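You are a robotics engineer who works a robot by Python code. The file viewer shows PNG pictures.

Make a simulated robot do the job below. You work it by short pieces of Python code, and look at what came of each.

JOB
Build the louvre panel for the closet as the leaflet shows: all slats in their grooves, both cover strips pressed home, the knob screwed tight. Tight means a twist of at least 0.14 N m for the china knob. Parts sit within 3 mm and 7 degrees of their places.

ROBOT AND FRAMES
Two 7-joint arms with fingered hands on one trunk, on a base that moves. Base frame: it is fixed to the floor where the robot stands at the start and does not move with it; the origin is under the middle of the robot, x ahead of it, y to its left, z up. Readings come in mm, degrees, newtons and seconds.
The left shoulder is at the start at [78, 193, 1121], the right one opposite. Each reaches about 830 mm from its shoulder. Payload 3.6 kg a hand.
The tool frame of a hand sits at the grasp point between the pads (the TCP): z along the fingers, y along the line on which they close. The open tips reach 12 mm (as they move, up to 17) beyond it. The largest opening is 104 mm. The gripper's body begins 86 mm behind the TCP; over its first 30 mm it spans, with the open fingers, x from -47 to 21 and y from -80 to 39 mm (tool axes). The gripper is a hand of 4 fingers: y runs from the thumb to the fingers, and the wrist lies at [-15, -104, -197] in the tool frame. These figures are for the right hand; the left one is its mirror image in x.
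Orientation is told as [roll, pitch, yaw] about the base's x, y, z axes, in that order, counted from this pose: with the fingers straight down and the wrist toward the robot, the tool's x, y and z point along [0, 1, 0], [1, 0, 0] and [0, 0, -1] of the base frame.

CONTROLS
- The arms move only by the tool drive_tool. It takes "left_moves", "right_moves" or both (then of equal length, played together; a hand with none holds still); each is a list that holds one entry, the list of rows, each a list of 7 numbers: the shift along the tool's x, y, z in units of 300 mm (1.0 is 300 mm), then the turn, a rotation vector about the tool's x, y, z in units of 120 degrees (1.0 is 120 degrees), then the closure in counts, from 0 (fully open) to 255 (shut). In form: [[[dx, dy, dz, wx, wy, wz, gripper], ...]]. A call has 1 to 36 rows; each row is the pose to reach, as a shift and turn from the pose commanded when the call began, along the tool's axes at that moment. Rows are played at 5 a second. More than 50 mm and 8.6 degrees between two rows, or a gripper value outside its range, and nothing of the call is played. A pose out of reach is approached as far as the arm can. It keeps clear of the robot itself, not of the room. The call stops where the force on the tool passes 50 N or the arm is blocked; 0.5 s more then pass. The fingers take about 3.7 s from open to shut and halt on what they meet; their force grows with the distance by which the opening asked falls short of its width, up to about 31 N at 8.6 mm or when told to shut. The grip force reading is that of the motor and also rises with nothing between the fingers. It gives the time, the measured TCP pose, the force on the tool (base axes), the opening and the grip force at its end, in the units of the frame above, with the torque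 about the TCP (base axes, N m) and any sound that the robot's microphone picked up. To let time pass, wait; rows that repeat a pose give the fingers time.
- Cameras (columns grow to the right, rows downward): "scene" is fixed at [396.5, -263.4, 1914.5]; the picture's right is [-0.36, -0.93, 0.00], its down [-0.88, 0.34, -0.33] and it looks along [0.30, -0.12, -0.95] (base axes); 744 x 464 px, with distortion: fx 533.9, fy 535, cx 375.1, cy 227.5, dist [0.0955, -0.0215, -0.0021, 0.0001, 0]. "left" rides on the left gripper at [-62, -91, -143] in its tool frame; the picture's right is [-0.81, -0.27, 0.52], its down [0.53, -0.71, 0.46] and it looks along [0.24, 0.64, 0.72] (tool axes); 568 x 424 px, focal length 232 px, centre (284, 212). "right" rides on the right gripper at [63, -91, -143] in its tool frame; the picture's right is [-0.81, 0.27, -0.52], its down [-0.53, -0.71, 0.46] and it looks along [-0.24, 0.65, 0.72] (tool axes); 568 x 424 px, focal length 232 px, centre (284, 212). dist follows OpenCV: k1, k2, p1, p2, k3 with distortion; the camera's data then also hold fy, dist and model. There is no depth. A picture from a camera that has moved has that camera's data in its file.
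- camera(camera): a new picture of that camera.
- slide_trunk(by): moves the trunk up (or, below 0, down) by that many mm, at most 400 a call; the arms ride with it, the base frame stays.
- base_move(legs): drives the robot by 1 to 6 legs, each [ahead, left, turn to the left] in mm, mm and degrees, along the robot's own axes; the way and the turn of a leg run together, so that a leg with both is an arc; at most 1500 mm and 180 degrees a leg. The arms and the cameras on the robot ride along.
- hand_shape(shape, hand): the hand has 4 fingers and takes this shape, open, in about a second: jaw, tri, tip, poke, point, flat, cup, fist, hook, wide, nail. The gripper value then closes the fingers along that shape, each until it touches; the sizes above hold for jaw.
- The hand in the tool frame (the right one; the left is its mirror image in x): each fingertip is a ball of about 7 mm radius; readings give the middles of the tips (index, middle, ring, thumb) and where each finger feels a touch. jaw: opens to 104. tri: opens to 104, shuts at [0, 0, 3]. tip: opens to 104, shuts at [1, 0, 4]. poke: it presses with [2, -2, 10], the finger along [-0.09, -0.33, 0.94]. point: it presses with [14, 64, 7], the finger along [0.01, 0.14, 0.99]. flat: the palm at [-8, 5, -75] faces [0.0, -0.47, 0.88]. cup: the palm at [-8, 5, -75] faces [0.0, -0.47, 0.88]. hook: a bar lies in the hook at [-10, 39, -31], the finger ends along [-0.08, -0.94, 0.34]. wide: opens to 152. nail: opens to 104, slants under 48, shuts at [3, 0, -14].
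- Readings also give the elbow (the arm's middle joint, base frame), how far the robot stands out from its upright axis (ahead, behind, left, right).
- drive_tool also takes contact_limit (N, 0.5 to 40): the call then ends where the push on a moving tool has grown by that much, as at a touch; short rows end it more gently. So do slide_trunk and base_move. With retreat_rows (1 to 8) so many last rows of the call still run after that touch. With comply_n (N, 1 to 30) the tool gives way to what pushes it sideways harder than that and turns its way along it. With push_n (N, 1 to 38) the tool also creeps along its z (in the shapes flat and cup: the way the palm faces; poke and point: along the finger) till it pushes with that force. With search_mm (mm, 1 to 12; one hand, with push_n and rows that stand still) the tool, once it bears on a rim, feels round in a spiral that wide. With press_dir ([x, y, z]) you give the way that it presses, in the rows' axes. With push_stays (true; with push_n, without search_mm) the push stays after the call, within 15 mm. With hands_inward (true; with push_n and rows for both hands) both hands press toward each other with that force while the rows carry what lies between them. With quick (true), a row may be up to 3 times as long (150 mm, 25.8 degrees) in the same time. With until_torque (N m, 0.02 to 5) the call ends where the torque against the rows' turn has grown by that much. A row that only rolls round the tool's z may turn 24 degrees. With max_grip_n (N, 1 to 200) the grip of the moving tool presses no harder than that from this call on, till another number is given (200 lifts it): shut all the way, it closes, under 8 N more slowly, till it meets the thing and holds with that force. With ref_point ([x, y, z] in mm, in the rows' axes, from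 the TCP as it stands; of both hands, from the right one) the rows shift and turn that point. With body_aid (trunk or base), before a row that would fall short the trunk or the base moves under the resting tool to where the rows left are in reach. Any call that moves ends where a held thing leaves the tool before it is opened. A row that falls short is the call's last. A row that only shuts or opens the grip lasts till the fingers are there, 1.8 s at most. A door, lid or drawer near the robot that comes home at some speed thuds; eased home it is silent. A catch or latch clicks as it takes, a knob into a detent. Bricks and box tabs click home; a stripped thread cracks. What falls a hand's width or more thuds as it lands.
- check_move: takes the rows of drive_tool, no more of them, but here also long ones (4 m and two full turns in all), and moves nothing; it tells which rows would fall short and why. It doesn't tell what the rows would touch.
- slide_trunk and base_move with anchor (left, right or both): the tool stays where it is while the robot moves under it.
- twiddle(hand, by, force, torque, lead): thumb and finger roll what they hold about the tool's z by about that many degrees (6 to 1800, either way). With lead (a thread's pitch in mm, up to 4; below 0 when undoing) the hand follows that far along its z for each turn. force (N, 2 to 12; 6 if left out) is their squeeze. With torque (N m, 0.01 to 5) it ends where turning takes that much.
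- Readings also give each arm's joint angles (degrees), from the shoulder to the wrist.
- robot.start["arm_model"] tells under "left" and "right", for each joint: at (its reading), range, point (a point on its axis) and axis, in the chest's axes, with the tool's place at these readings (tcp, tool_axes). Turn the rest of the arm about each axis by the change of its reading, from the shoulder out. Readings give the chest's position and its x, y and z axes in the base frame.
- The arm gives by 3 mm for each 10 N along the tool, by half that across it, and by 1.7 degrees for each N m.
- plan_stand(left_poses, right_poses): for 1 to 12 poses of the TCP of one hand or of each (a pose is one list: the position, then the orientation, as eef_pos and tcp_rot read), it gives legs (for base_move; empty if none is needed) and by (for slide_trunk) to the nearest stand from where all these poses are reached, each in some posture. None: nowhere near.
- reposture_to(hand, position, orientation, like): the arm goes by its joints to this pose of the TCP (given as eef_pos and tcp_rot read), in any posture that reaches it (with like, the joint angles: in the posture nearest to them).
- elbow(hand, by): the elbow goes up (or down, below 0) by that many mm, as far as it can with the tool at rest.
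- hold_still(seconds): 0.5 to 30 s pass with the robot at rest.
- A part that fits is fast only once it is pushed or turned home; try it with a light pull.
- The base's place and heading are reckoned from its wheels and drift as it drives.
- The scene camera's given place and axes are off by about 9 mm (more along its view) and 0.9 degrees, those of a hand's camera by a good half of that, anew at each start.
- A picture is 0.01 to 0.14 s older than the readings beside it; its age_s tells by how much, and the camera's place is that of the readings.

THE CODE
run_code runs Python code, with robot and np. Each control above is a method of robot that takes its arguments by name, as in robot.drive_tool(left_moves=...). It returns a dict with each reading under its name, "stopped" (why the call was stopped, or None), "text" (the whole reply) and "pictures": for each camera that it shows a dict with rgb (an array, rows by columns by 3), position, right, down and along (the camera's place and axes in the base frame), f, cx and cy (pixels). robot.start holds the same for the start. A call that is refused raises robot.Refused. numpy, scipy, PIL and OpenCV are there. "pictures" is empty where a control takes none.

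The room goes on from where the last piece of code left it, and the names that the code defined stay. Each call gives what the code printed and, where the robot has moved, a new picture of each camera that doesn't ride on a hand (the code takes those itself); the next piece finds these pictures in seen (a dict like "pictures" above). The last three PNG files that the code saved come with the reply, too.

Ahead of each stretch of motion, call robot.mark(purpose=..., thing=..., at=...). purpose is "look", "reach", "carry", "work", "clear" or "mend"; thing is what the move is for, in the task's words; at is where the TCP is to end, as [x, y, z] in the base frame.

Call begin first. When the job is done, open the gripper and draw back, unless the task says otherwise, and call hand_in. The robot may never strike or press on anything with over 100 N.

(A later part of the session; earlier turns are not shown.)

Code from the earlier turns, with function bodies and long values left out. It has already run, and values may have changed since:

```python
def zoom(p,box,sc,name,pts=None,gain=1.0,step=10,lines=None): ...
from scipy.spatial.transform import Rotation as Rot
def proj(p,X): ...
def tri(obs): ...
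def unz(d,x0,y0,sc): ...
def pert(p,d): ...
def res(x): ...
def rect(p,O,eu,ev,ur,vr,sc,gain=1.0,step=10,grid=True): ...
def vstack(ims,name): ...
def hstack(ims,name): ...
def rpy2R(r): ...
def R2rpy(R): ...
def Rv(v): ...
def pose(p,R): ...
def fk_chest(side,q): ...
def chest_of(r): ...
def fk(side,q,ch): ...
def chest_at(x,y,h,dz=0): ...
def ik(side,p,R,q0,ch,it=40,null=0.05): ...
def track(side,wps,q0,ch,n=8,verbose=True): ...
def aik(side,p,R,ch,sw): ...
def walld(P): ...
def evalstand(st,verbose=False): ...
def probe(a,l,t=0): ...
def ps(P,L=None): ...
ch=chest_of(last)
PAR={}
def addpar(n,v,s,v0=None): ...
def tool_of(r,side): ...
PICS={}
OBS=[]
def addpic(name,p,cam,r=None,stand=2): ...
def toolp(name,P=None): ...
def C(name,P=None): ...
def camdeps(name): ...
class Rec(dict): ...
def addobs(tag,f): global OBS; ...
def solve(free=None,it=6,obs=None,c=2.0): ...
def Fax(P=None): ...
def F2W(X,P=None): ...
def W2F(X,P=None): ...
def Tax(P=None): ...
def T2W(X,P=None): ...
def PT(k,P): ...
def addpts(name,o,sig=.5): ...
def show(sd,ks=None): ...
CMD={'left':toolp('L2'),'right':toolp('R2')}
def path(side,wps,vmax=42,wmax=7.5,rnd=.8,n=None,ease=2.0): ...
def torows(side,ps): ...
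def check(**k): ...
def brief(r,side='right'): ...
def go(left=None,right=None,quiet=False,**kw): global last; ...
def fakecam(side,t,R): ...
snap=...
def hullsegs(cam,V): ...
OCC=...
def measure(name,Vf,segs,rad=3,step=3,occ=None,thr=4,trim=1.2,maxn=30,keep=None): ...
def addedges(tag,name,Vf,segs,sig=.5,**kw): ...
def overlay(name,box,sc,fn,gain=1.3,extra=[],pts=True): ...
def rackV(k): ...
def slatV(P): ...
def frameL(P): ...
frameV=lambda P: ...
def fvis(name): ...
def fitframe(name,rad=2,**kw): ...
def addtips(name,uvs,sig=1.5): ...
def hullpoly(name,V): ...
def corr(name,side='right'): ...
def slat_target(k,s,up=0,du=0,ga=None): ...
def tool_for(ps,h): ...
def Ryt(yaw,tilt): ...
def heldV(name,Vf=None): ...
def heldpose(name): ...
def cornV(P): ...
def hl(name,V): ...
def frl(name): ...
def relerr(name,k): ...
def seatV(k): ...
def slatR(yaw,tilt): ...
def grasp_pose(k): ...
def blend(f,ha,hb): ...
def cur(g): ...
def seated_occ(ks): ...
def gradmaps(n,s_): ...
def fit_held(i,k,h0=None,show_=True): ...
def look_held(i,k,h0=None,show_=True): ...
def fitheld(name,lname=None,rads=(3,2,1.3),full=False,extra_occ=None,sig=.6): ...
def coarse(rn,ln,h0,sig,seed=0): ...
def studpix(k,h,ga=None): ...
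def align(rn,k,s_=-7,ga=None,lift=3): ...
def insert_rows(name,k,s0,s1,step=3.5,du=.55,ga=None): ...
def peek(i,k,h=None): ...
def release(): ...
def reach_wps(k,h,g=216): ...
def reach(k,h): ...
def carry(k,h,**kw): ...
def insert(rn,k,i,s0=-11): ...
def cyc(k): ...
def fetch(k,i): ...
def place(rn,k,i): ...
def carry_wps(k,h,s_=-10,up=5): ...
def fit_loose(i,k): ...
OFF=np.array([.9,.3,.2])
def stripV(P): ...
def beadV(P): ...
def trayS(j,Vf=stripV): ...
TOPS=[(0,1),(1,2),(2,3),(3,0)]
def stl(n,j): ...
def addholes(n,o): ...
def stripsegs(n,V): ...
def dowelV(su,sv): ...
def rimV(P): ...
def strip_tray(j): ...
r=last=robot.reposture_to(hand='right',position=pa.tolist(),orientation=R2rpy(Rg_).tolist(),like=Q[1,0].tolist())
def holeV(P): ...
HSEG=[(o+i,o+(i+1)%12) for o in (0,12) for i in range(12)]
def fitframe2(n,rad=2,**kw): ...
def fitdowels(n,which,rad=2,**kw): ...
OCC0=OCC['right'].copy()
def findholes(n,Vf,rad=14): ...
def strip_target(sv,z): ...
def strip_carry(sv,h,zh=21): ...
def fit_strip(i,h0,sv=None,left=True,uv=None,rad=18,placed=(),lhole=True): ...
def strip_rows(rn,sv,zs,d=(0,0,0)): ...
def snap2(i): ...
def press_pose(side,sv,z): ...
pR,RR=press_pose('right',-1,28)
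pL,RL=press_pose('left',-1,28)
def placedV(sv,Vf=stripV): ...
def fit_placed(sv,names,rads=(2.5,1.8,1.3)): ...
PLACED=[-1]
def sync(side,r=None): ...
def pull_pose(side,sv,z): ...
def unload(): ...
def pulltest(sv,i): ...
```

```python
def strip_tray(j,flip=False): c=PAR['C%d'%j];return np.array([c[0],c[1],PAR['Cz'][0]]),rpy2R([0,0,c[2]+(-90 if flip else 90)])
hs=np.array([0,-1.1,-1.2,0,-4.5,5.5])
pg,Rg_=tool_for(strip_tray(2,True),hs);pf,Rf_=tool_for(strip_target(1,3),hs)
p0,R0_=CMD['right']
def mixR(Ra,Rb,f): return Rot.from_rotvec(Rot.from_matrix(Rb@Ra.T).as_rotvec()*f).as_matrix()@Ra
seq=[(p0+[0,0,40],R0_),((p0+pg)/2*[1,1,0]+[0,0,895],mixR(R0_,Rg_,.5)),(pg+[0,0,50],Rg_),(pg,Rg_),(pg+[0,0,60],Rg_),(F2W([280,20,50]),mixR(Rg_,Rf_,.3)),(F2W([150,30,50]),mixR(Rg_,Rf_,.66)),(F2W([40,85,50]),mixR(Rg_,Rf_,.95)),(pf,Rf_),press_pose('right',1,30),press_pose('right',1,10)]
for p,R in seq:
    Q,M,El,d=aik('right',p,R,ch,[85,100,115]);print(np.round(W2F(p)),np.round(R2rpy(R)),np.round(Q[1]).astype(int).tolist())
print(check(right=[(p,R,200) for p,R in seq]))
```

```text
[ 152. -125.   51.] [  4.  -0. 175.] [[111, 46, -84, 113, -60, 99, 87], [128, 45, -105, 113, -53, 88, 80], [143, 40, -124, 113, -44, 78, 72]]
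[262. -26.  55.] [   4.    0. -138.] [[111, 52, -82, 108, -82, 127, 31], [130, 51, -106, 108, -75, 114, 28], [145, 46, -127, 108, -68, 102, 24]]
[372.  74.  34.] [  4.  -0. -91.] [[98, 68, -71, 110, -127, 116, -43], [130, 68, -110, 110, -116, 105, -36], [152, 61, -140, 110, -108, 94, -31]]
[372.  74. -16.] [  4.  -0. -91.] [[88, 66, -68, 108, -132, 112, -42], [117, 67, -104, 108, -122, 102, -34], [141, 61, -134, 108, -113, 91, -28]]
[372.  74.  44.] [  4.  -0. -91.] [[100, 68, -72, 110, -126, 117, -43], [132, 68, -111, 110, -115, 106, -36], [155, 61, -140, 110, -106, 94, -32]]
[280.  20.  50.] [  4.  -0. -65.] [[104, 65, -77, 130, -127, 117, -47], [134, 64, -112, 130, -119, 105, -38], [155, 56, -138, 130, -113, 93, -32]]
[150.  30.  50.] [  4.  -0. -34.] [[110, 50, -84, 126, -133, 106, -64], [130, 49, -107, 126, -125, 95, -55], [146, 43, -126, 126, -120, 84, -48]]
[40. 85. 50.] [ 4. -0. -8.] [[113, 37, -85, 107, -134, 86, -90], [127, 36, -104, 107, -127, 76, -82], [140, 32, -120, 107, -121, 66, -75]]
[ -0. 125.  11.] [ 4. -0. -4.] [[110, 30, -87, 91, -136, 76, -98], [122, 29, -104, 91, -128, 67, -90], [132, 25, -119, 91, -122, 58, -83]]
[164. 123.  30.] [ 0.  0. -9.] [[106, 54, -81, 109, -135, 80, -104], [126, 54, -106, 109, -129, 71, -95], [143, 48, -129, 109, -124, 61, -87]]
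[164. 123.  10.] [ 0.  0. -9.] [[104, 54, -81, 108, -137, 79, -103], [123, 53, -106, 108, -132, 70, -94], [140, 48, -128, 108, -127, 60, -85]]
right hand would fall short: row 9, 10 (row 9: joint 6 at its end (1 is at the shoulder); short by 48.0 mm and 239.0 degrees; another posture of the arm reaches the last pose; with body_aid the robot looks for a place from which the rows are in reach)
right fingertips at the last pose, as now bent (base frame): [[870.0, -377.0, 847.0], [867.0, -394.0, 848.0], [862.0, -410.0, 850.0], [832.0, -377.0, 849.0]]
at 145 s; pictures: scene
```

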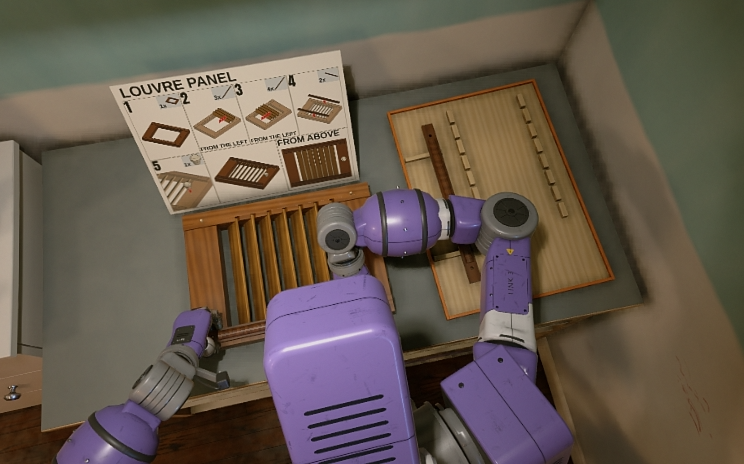

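```python
robot.mark(purpose='clear',thing='cover strip',at=(CMD['right'][0]+[0,0,30]).tolist())
r=go(**{s_:[(CMD[s_][0]+[0,0,z],CMD[s_][1],g) for z,g in ((0,195),(.5,180),(2,168))] for s_ in ('left','right')},quiet=True);print(r['left_width'],r['right_width'])
assert min(r['left_width'],r['right_width'])>28
p0,R0_=CMD['right'];l0,RL0=CMD['left']
tL,RL=F2W([-208,95,108]),rpy2R([-14,0,-19])
pr=path('right',[(p0+[0,0,30],R0_,168,.5),((p0+pg)/2*[1,1,0]+[0,0,892],mixR(R0_,Rg_,.5)@Rv([-10,0,0])),(pg+[0,0,58],Rg_),(pg+[0,0,28]-OFF,Rg_,168,.5)])
pl=path('left',[(l0+[0,0,30],RL0,168,.3),(tL,RL,215)],n=len(pr))
t=check(left=pl,right=pr);print(len(pr),t);print([round(aik('right',p,R,ch,[100])[0][1,0,5]) for p,R,g in pr])
```

```text
34.7 35.1
18 left hand would fall short: row 17, 18 (row 17: joint 7 at its end (1 is at the shoulder); short by 10.0 mm and 1.0 degrees; another posture of the arm reaches the last pose; with body_aid the robot looks for a place from which the rows are in reach)
left fingertips at the last pose, as now bent (base frame): [[905.0, -23.0, 947.0], [910.0, -8.0, 943.0], [916.0, 9.0, 942.0], [859.0, -1.0, 946.0]]
right fingertips at the last pose, as now bent (base frame): [[774.0, -603.0, 849.0], [757.0, -602.0, 849.0], [741.0, -602.0, 850.0], [769.0, -553.0, 849.0]]
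[86, 88, 92, 98, 104, 109, 114, 119, 121, 122, 122, 120, 118, 114, 109, 106, 104, 104]
at 146 s; pictures: scene
```

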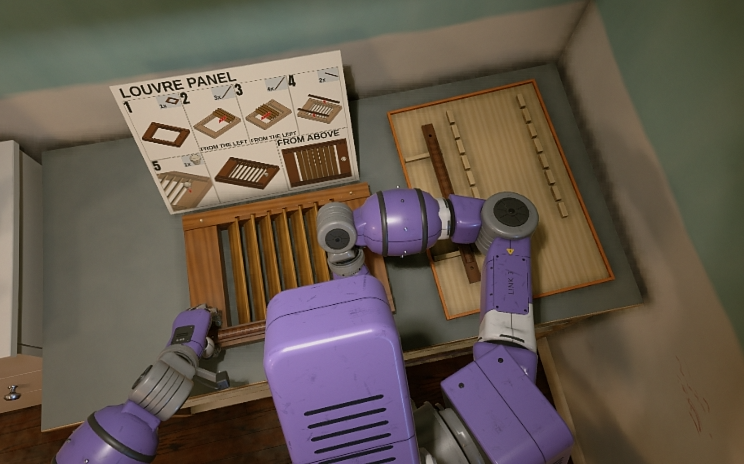

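```python
tL,RL=F2W([-200,95,100]),rpy2R([-14,0,-4])
pr=path('right',[(p0+[0,0,30],R0_,168,.5),((p0+pg)/2*[1,1,0]+[0,0,892],mixR(R0_,Rg_,.5)@Rv([12,0,0])),(pg+[0,0,58],Rg_),(pg+[0,0,28]-OFF,Rg_,168,.5)])
pl=path('left',[(l0+[0,0,30],RL0,168,.3),(tL,RL,215)],n=len(pr))
t=check(left=pl,right=pr);print(len(pr),t);print([round(aik('right',p,R,ch,[100])[0][1,0,5]) for p,R,g in pr])
t2=check(left=pl+[(*press_pose('left',1,28),255),(*press_pose('left',1,8),255),(*pull_pose('left',1,12),255)]);print(t2)
print(proj(fakecam('left',tL,RL),F2W([[-160,124,20],[-190,124,20],[160,124,20],[-200,145,0]])))
for p,R in ((tL,RL),press_pose('left',1,20),pull_pose('left',1,12)): print(np.round(aik('left',p,R,ch,[70,85,100])[0][1]).tolist())
```

```text
18 every row is in reach
left fingertips at the last pose, as now bent (base frame): [[907.0, -25.0, 939.0], [908.0, -9.0, 935.0], [909.0, 9.0, 934.0], [856.0, -15.0, 938.0]]
right fingertips at the last pose, as now bent (base frame): [[774.0, -603.0, 849.0], [757.0, -602.0, 849.0], [741.0, -602.0, 850.0], [769.0, -553.0, 849.0]]
[86, 87, 90, 94, 97, 100, 102, 104, 105, 107, 109, 110, 110, 109, 107, 106, 104, 104]
every row is in reach
left fingertips at the last pose, as now bent (base frame): [[927.0, -80.0, 850.0], [931.0, -64.0, 848.0], [935.0, -47.0, 851.0], [878.0, -63.0, 850.0]]
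[[334.35 251.93]
 [308.32 260.54]
 [668.06 141.52]
 [300.01 254.73]]
[[108.0, 36.0, -65.0, 77.0, -109.0, 64.0, -152.0], [118.0, 38.0, -84.0, 77.0, -99.0, 55.0, -149.0], [130.0, 38.0, -103.0, 77.0, -88.0, 45.0, -148.0]]
[[103.0, 25.0, -69.0, 71.0, -126.0, 62.0, -154.0], [112.0, 26.0, -85.0, 71.0, -117.0, 55.0, -148.0], [121.0, 26.0, -102.0, 71.0, -107.0, 46.0, -144.0]]
[[102.0, 25.0, -69.0, 69.0, -119.0, 59.0, -160.0], [111.0, 26.0, -85.0, 69.0, -110.0, 51.0, -155.0], [120.0, 26.0, -102.0, 69.0, -100.0, 42.0, -152.0]]
at 146 s; pictures: scene
```

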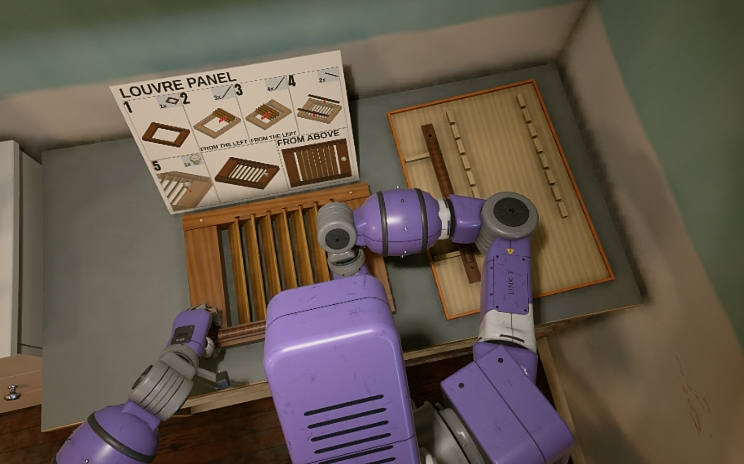

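```python
robot.mark(purpose='reach',thing='cover strip',at=pr[-1][0].tolist())
r=go(left=pl,right=pr)
snap2(42)
OCC['right']=np.array([(568,185),(480,160),(375,142),(345,152),(302,184),(283,210),(274,238),(282,247),(298,258),(298,272),(268,272),(262,290),(272,314),(302,321),(320,328),(342,322),(396,280),(420,330),(500,395),(505,424),(568,424)],np.float32)
OBS[:]=[o for o in OBS if not (o['tag'].startswith(('st2','ho2','holes')))]
for rad in (3,2,1.3):
    n='R42';V=trayS(2)(PAR)
    addedges('st2',n,trayS(2),stripsegs(n,V),rad=rad,occ=[hullpoly(n,trayS(2,beadV)(PAR))],maxn=16,sig=.8);addedges('ho2',n,trayS(2,holeV),HSEG,rad=rad,trim=.05,sig=.6)
    sd=solve(['C2','e_R42'])
show(sd)
zoom(PICS['R42']['p'],(0,0,568,424),2.2,'a.png',gain=1.4,step=50,lines=stl('R42',2));zoom(PICS['L42']['p'],(200,60,568,424),3,'b.png',step=20,lines=frl('L42'))
```

```text
left t 150.4 pos [882.2, -16.7, 940.5] cmd [883.   -17.48 940.33] fk [880.69 -17.97 938.96] rot [-14.0, -0.1, -4.3] cmd [-14.   0.  -4.]
  F [0.0, 0.8, 0.9] M [0.02, 0.0, -0.02] w 15.7 gf 0.0 tips [[-5.5, 10.9, 3.4], [10.8, 14.3, 3.2], [27.4, 16.3, -0.7], [-1.1, -8.4, 0.9]] q [110.4, 36.9, -70.4, 77.8, -105.9, 61.7, -150.8] elbow [519.8, 160.6, 1082.3]
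  > left joints allow a turn about the tool's z of: [10.0, -100.0]
  > right joints allow a turn about the tool's z of: [230.0, -110.0]
right t 150.4 pos [768.3, -578.5, 852.7] cmd [ 768.39 -579.03  851.8 ] fk [ 766.83 -579.25  850.12] rot [4.4, -0.2, -91.5] cmd [  4.49  -0.22 -91.49]
  F [-0.5, 0.4, 0.2] M [-0.02, 0.02, -0.02] w 36.3 gf 0.1 tips [[6.1, 25.2, 4.2], [-11.8, 25.1, 3.5], [-26.8, 24.7, 1.5], [-1.3, -24.1, 3.6]] q [134.0, 66.0, -119.8, 109.5, -115.5, 99.9, -32.6] elbow [551.3, -668.5, 1139.1]
  > left joints allow a turn about the tool's z of: [10.0, -100.0]
  > right joints allow a turn about the tool's z of: [230.0, -110.0]
C2 [ 768.1  -577.23   -7.03] +- [0.73 0.71 0.08]
e_R42 [ 0.   -0.   -0.84 -0.   -0.03  0.  ] +- [0.7  0.7  0.12 0.06 0.06 0.06]
at 150 s; pictures: scene, a.png, b.png
```

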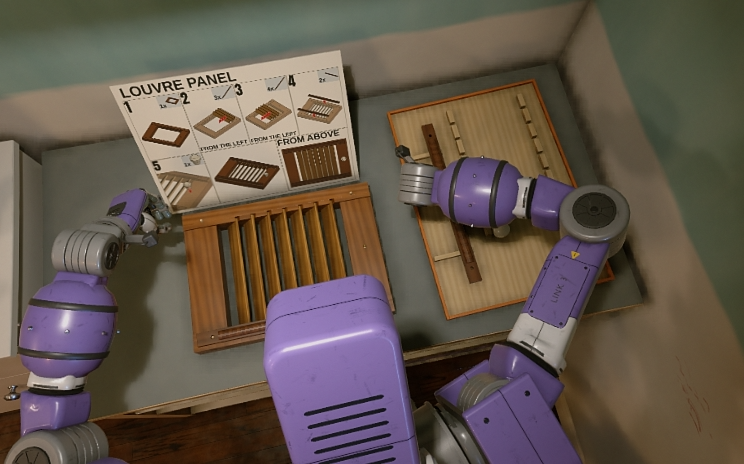

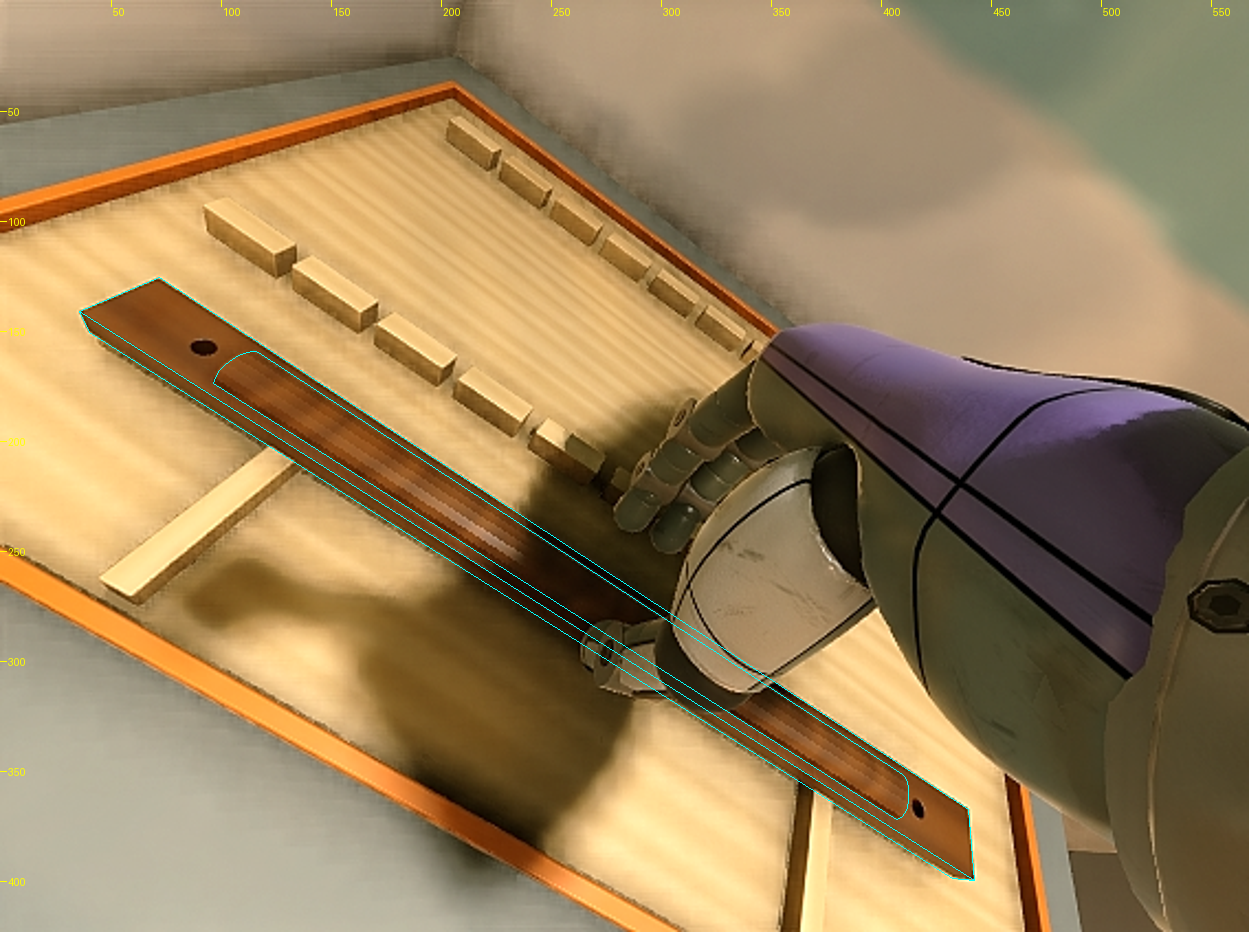

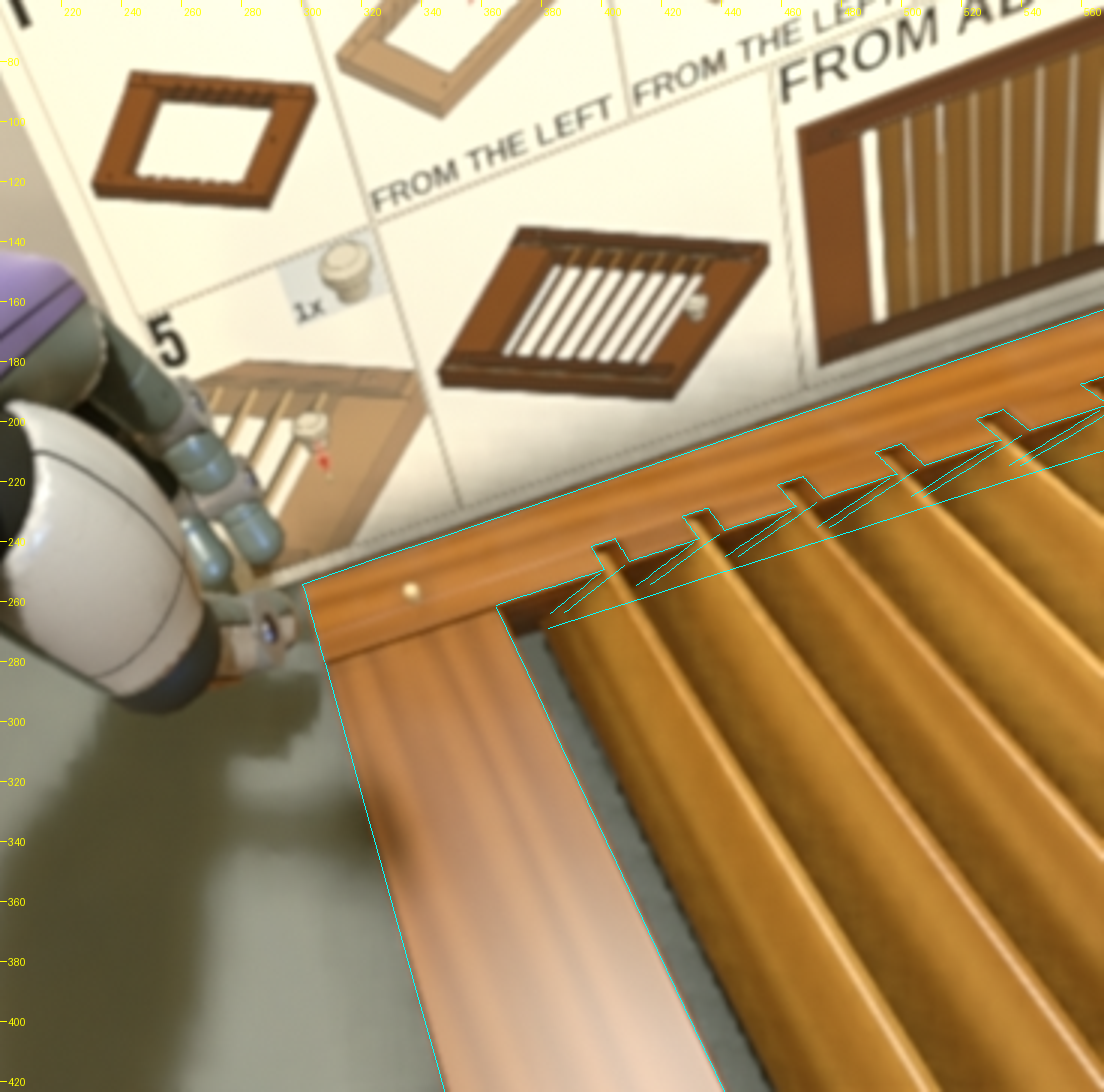

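```python
cf=corr('R42');hs=np.array([-1,-1.1,-1.0,0,-4.5,5.5]);pg,Rg_=cf(*tool_for(strip_tray(2,True),hs))
robot.mark(purpose='reach',thing='cover strip',at=pg.tolist())
r=go(right=path('right',[(pg,Rg_,174)],vmax=11));assert not r['stopped']
r=go(right=[cur(255)]*2,max_grip_n=12);assert r['right_finger_force']>8 and r['right_width']>15
snap('R43');corr('R43');fit_strip(43,hs,left=False);hsk=PAR['h_R43'].copy()
p0,R0_=CMD['right'];ph,Rh=tool_for(strip_target(1,18),hsk);ph=ph-OFF
w=[(p0+[0,0,14],R0_,255,.3),(p0+[0,0,56],R0_,255,.6)]+[(F2W(x),mixR(R0_,Rh,f)) for x,f in (((325,-5,50),.25),((200,10,50),.6),((70,75,48),.92))]+[(ph+[0,0,13],Rh,255,.7),(ph,Rh,255,.35)]
pr=path('right',w,wmax=6.5,vmax=36);t=check(right=pr);print(len(pr),t)
X=np.concatenate([W2F((stripV(PAR)[:8]@Rv(hsk[3:]).T+hsk[:3])@R.T+p) for p,R,g in pr]);X=X[X[:,0]<225];print('leaflet gap',(185+.58*X[:,2]-X[:,1]).min())
if 'short' not in t and abs(hsk[5]-6)<3:
    robot.mark(purpose='carry',thing='cover strip',at=pr[-1][0].tolist());r=go(right=pr)
    snap2(44);e=fit_strip(44,hsk,1,placed=(-1,))
    overlay('R44',(0,70,500,424),2.7,'a.png',gain=1.5,pts=False);overlay('L44',(280,160,500,320),5,'c.png',gain=1.3,pts=False)
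```

```text
right t 151.7 pos [769.2, -577.4, 824.8] cmd [ 769.19 -578.78  824.22] fk [ 768.38 -578.69  824.4 ] rot [4.4, -0.2, -91.5] cmd [  4.53  -0.25 -91.55]
  F [0.3, 0.5, -0.1] M [0.02, -0.02, -0.02] w 34.3 gf 0.0 tips [[5.5, 23.9, 3.9], [-11.2, 24.2, 3.4], [-27.7, 23.5, -0.2], [-0.2, -24.5, 3.2]] q [132.4, 64.1, -123.0, 107.7, -116.3, 95.9, -30.4] elbow [559.4, -665.3, 1138.0]
  > right joints allow a turn about the tool's z of: [230.0, -110.0]
right t 153.0 pos [769.2, -577.4, 824.7] cmd [ 769.19 -578.78  824.22] fk [ 767.81 -579.09  823.53] rot [4.4, -0.2, -91.5] cmd [  4.53  -0.25 -91.55]
  F [0.2, 0.3, -0.4] M [0.01, 0.02, -0.02] w 22.0 gf 12.3 tips [[6.4, 16.8, 3.4], [-10.7, 15.7, 2.7], [-27.3, 14.2, 1.6], [0.5, -19.3, 2.8]] q [132.3, 64.2, -123.0, 107.7, -116.3, 95.8, -30.4] elbow [558.9, -663.3, 1136.2]
  > left_mean force: [-0.28, -0.16, 0.05]
  > right_mean force: [0.13, -0.1, 0.06]
  > right_touch: [[6.7, 12.4, 3.7], [-11.5, 10.9, 3.3], [-27.2, 8.3, 0.7], [-0.5, -14.4, 3.3]]
  > right joints allow a turn about the tool's z of: [230.0, -110.0]
holes [[96.0, 127.0], [448.0, 377.0]]
None
init [-0.99 -1.95 -0.67 -0.09 -4.56  7.85]
h_R43 [-0.71 -1.08 -0.45  0.13 -4.54  7.8 ] +- [0.37 0.11 0.12 0.5  0.11 0.07]
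e_R43 [0. 0. 0. 0. 0. 0.] +- [0.7  0.7  0.7  0.06 0.06 0.06]
res [('held@R43', 108, 0.17), ('hho@R43', 29, 0.31)]
23 every row is in reach
right fingertips at the last pose, as now bent (base frame): [[897.0, -212.0, 864.0], [896.0, -229.0, 864.0], [893.0, -245.0, 864.0], [861.0, -216.0, 864.0]]
leaflet gap 39.12951657250184
right t 158.0 pos [880.4, -217.3, 868.5] cmd [ 879.13 -219.1   867.28] fk [ 879.52 -218.52  868.45] rot [4.5, -0.2, -1.7] cmd [ 4.52 -0.44 -1.6 ]
  F [-0.1, 0.1, -0.3] M [-0.03, 0.0, 0.0] w 19.7 gf 12.6 tips [[6.4, 16.8, 3.4], [-10.5, 14.4, 4.3], [-27.0, 13.6, -0.6], [0.3, -20.2, 3.3]] q [130.7, 27.6, -113.8, 92.1, -122.1, 60.7, -87.9] elbow [661.9, -496.0, 1154.0]
  > right_touch: [[7.0, 12.5, 4.0], [-9.8, 10.0, 4.2], [-26.8, 8.3, -0.2], [-0.4, -15.1, 2.7]]
  > right joints allow a turn about the tool's z of: [90.0, -40.0]
holes [[88.0, 130.0], [447.0, 373.0]]
[335. 252.]
init [-0.62 -3.15 -0.51  0.18 -4.46  6.41]
h_R44 [-0.69 -1.76  0.01 -1.51 -4.6   6.19] +- [0.32 0.1  0.11 0.5  0.1  0.06]
e_R44 [ 0.57 -0.3   0.22 -0.   -0.    0.  ] +- [0.38 0.38 0.62 0.06 0.06 0.06]
e_L44 [ 0.    0.05  0.74  0.    0.01 -0.03] +- [0.31 0.19 0.5  0.06 0.06 0.05]
res [('held@R44', 107, 0.2), ('hho@R44', 30, 0.29), ('held@L44', 49, 0.34), ('hho@L44', 12, 0.81), ('fr@L44', 75, 0.34)]
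hole-dowel (u,v,height) left [-0.5  -3.94 18.49] right [-0.6   4.13 18.26] rot [-1.5   0.06 -1.45]
at 158 s; pictures: scene, a.png, c.png
```

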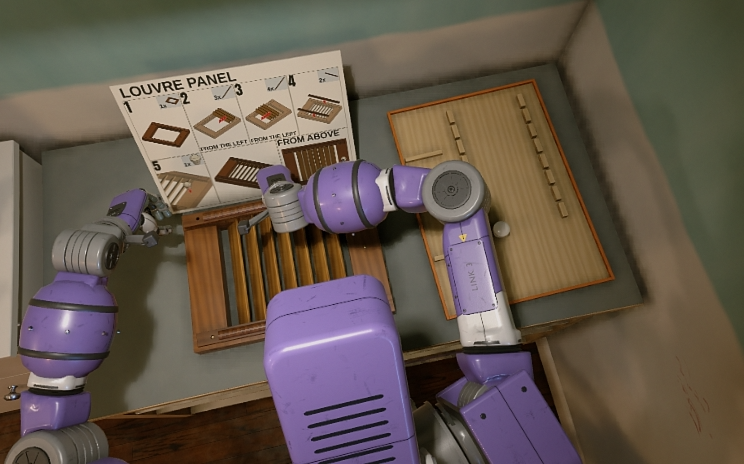

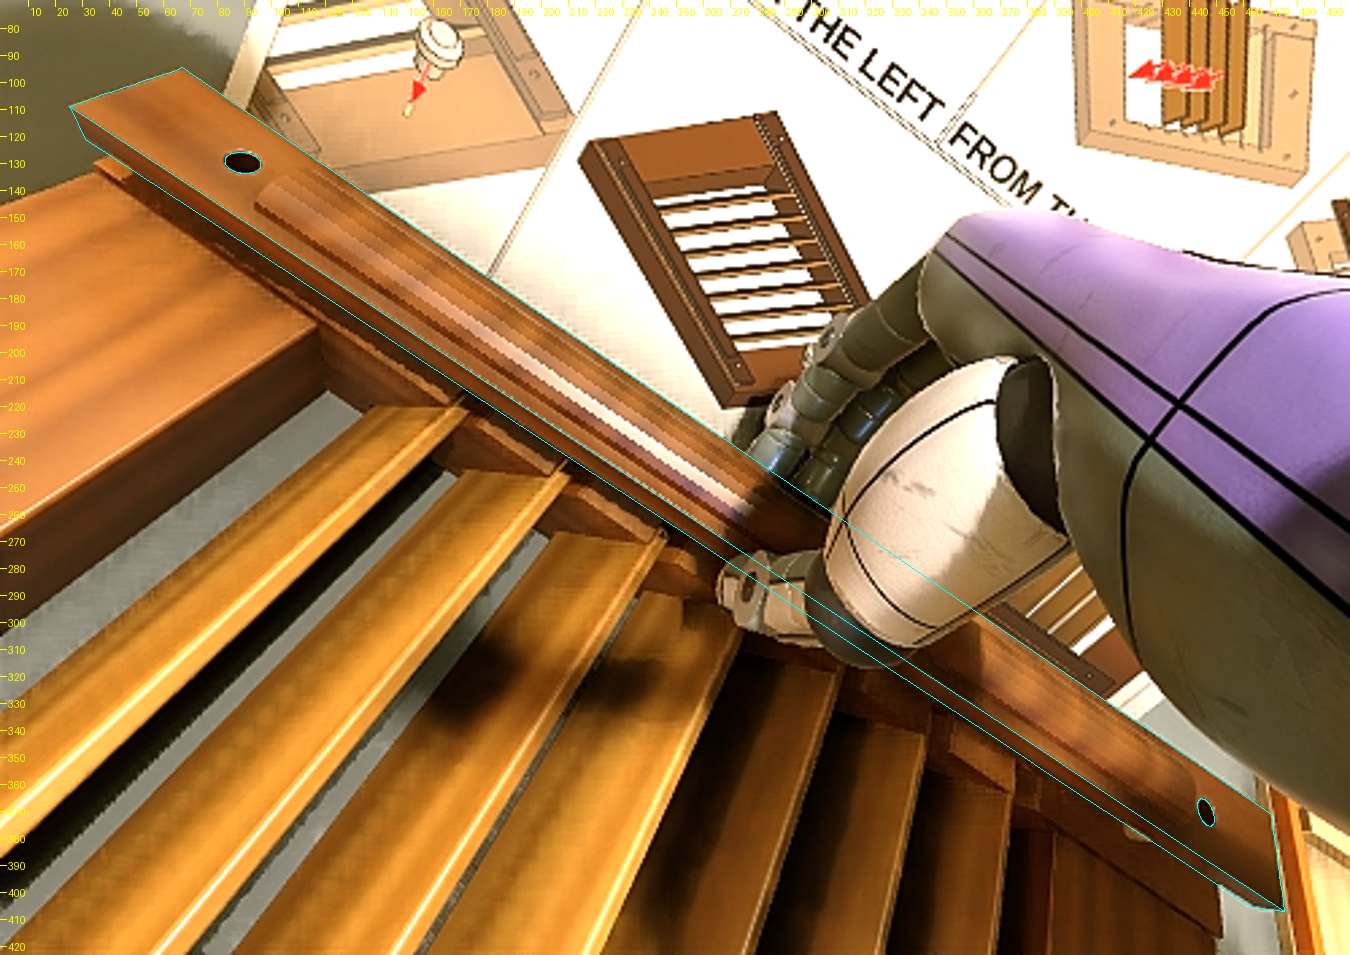

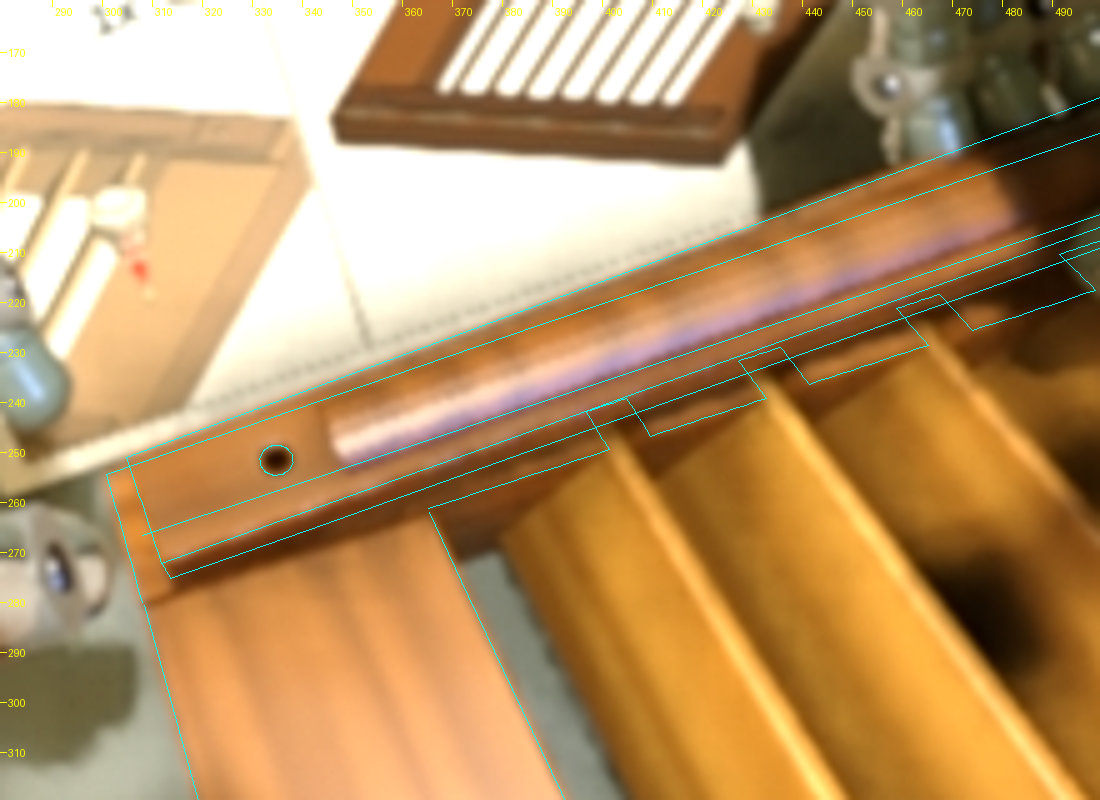

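```python
e=fit_strip(44,PAR['h_R44'],1)
assert abs(e[:,:2]).max()<6
PAR['h_R44'][3]*=.5
pr=strip_rows('R44',1,[16,13,11,10.5])
robot.mark(purpose='carry',thing='cover strip',at=pr[-1][0].tolist());r=go(right=pr)
snap2(45);e=fit_strip(45,PAR['h_R44'],1)
overlay('R45',(0,70,500,424),2.7,'a.png',gain=1.5,pts=False);overlay('L45',(280,160,500,320),5,'c.png',gain=1.3,pts=False)
```

```text
holes [[88.0, 130.0], [447.0, 373.0]]
[335. 252.]
init [-0.57 -3.12 -0.51 -1.52 -4.56  6.36]
h_R44 [-0.73 -1.78 -0.   -1.55 -4.58  6.19] +- [0.23 0.09 0.1  0.5  0.08 0.05]
e_R44 [ 0.85 -0.24 -0.13  0.03 -0.    0.07] +- [0.1  0.11 0.11 0.04 0.06 0.04]
e_L44 [-0.01  0.07  0.75  0.    0.01 -0.02] +- [0.28 0.18 0.48 0.06 0.06 0.05]
res [('held@R44', 106, 0.2), ('hho@R44', 30, 0.3), ('fr@R44', 147, 0.19), ('dw11@R44', 9, 0.38), ('held@L44', 49, 0.33), ('hho@L44', 12, 0.8), ('fr@L44', 77, 0.37)]
hole-dowel (u,v,height) left [-0.56 -3.87 18.27] right [-0.67  4.59 17.79] rot [-1.54  0.11 -1.51]
right t 158.9 pos [879.4, -218.2, 860.1] cmd [ 878.95 -219.72  859.73] fk [ 878.37 -219.66  859.41] rot [4.4, 0.4, -3.2] cmd [ 4.57  0.32 -3.14]
  F [0.2, 0.5, -1.4] M [0.0, 0.0, -0.01] w 19.7 gf 11.8 tips [[6.4, 16.8, 3.4], [-10.5, 14.4, 4.3], [-27.0, 13.6, -0.6], [0.3, -20.2, 3.3]] q [129.8, 26.9, -114.0, 91.3, -122.1, 61.5, -86.8] elbow [659.9, -490.9, 1153.2]
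  > right_touch: [[6.9, 11.6, 4.6], [-10.0, 10.4, 3.6], [-26.9, 7.9, -0.3], [-0.3, -15.1, 2.6]]
  > right joints allow a turn about the tool's z of: [90.0, -40.0]
holes [[88.0, 130.0], [447.0, 372.0]]
[335. 251.]
init [-0.15 -2.52 -0.47 -0.78 -4.67  6.41]
h_R45 [-0.6  -1.74 -0.04 -1.58 -4.58  6.21] +- [0.25 0.09 0.1  0.5  0.08 0.05]
e_R45 [-1.59  0.24  1.03  0.06  0.    0.03] +- [0.14 0.14 0.13 0.05 0.06 0.05]
e_L45 [-1.01  0.16 -0.18 -0.01  0.01  0.01] +- [0.3  0.18 0.54 0.06 0.06 0.05]
res [('held@R45', 105, 0.27), ('hho@R45', 30, 0.38), ('fr@R45', 93, 0.39), ('held@L45', 54, 0.88), ('hho@L45', 10, 0.65), ('fr@L45', 74, 0.82)]
hole-dowel (u,v,height) left [ 0.31 -2.49 10.84] right [ 0.31 -2.82 11.51] rot [-0.93 -0.12  0.06]
at 159 s; pictures: scene, a.png, c.png
```

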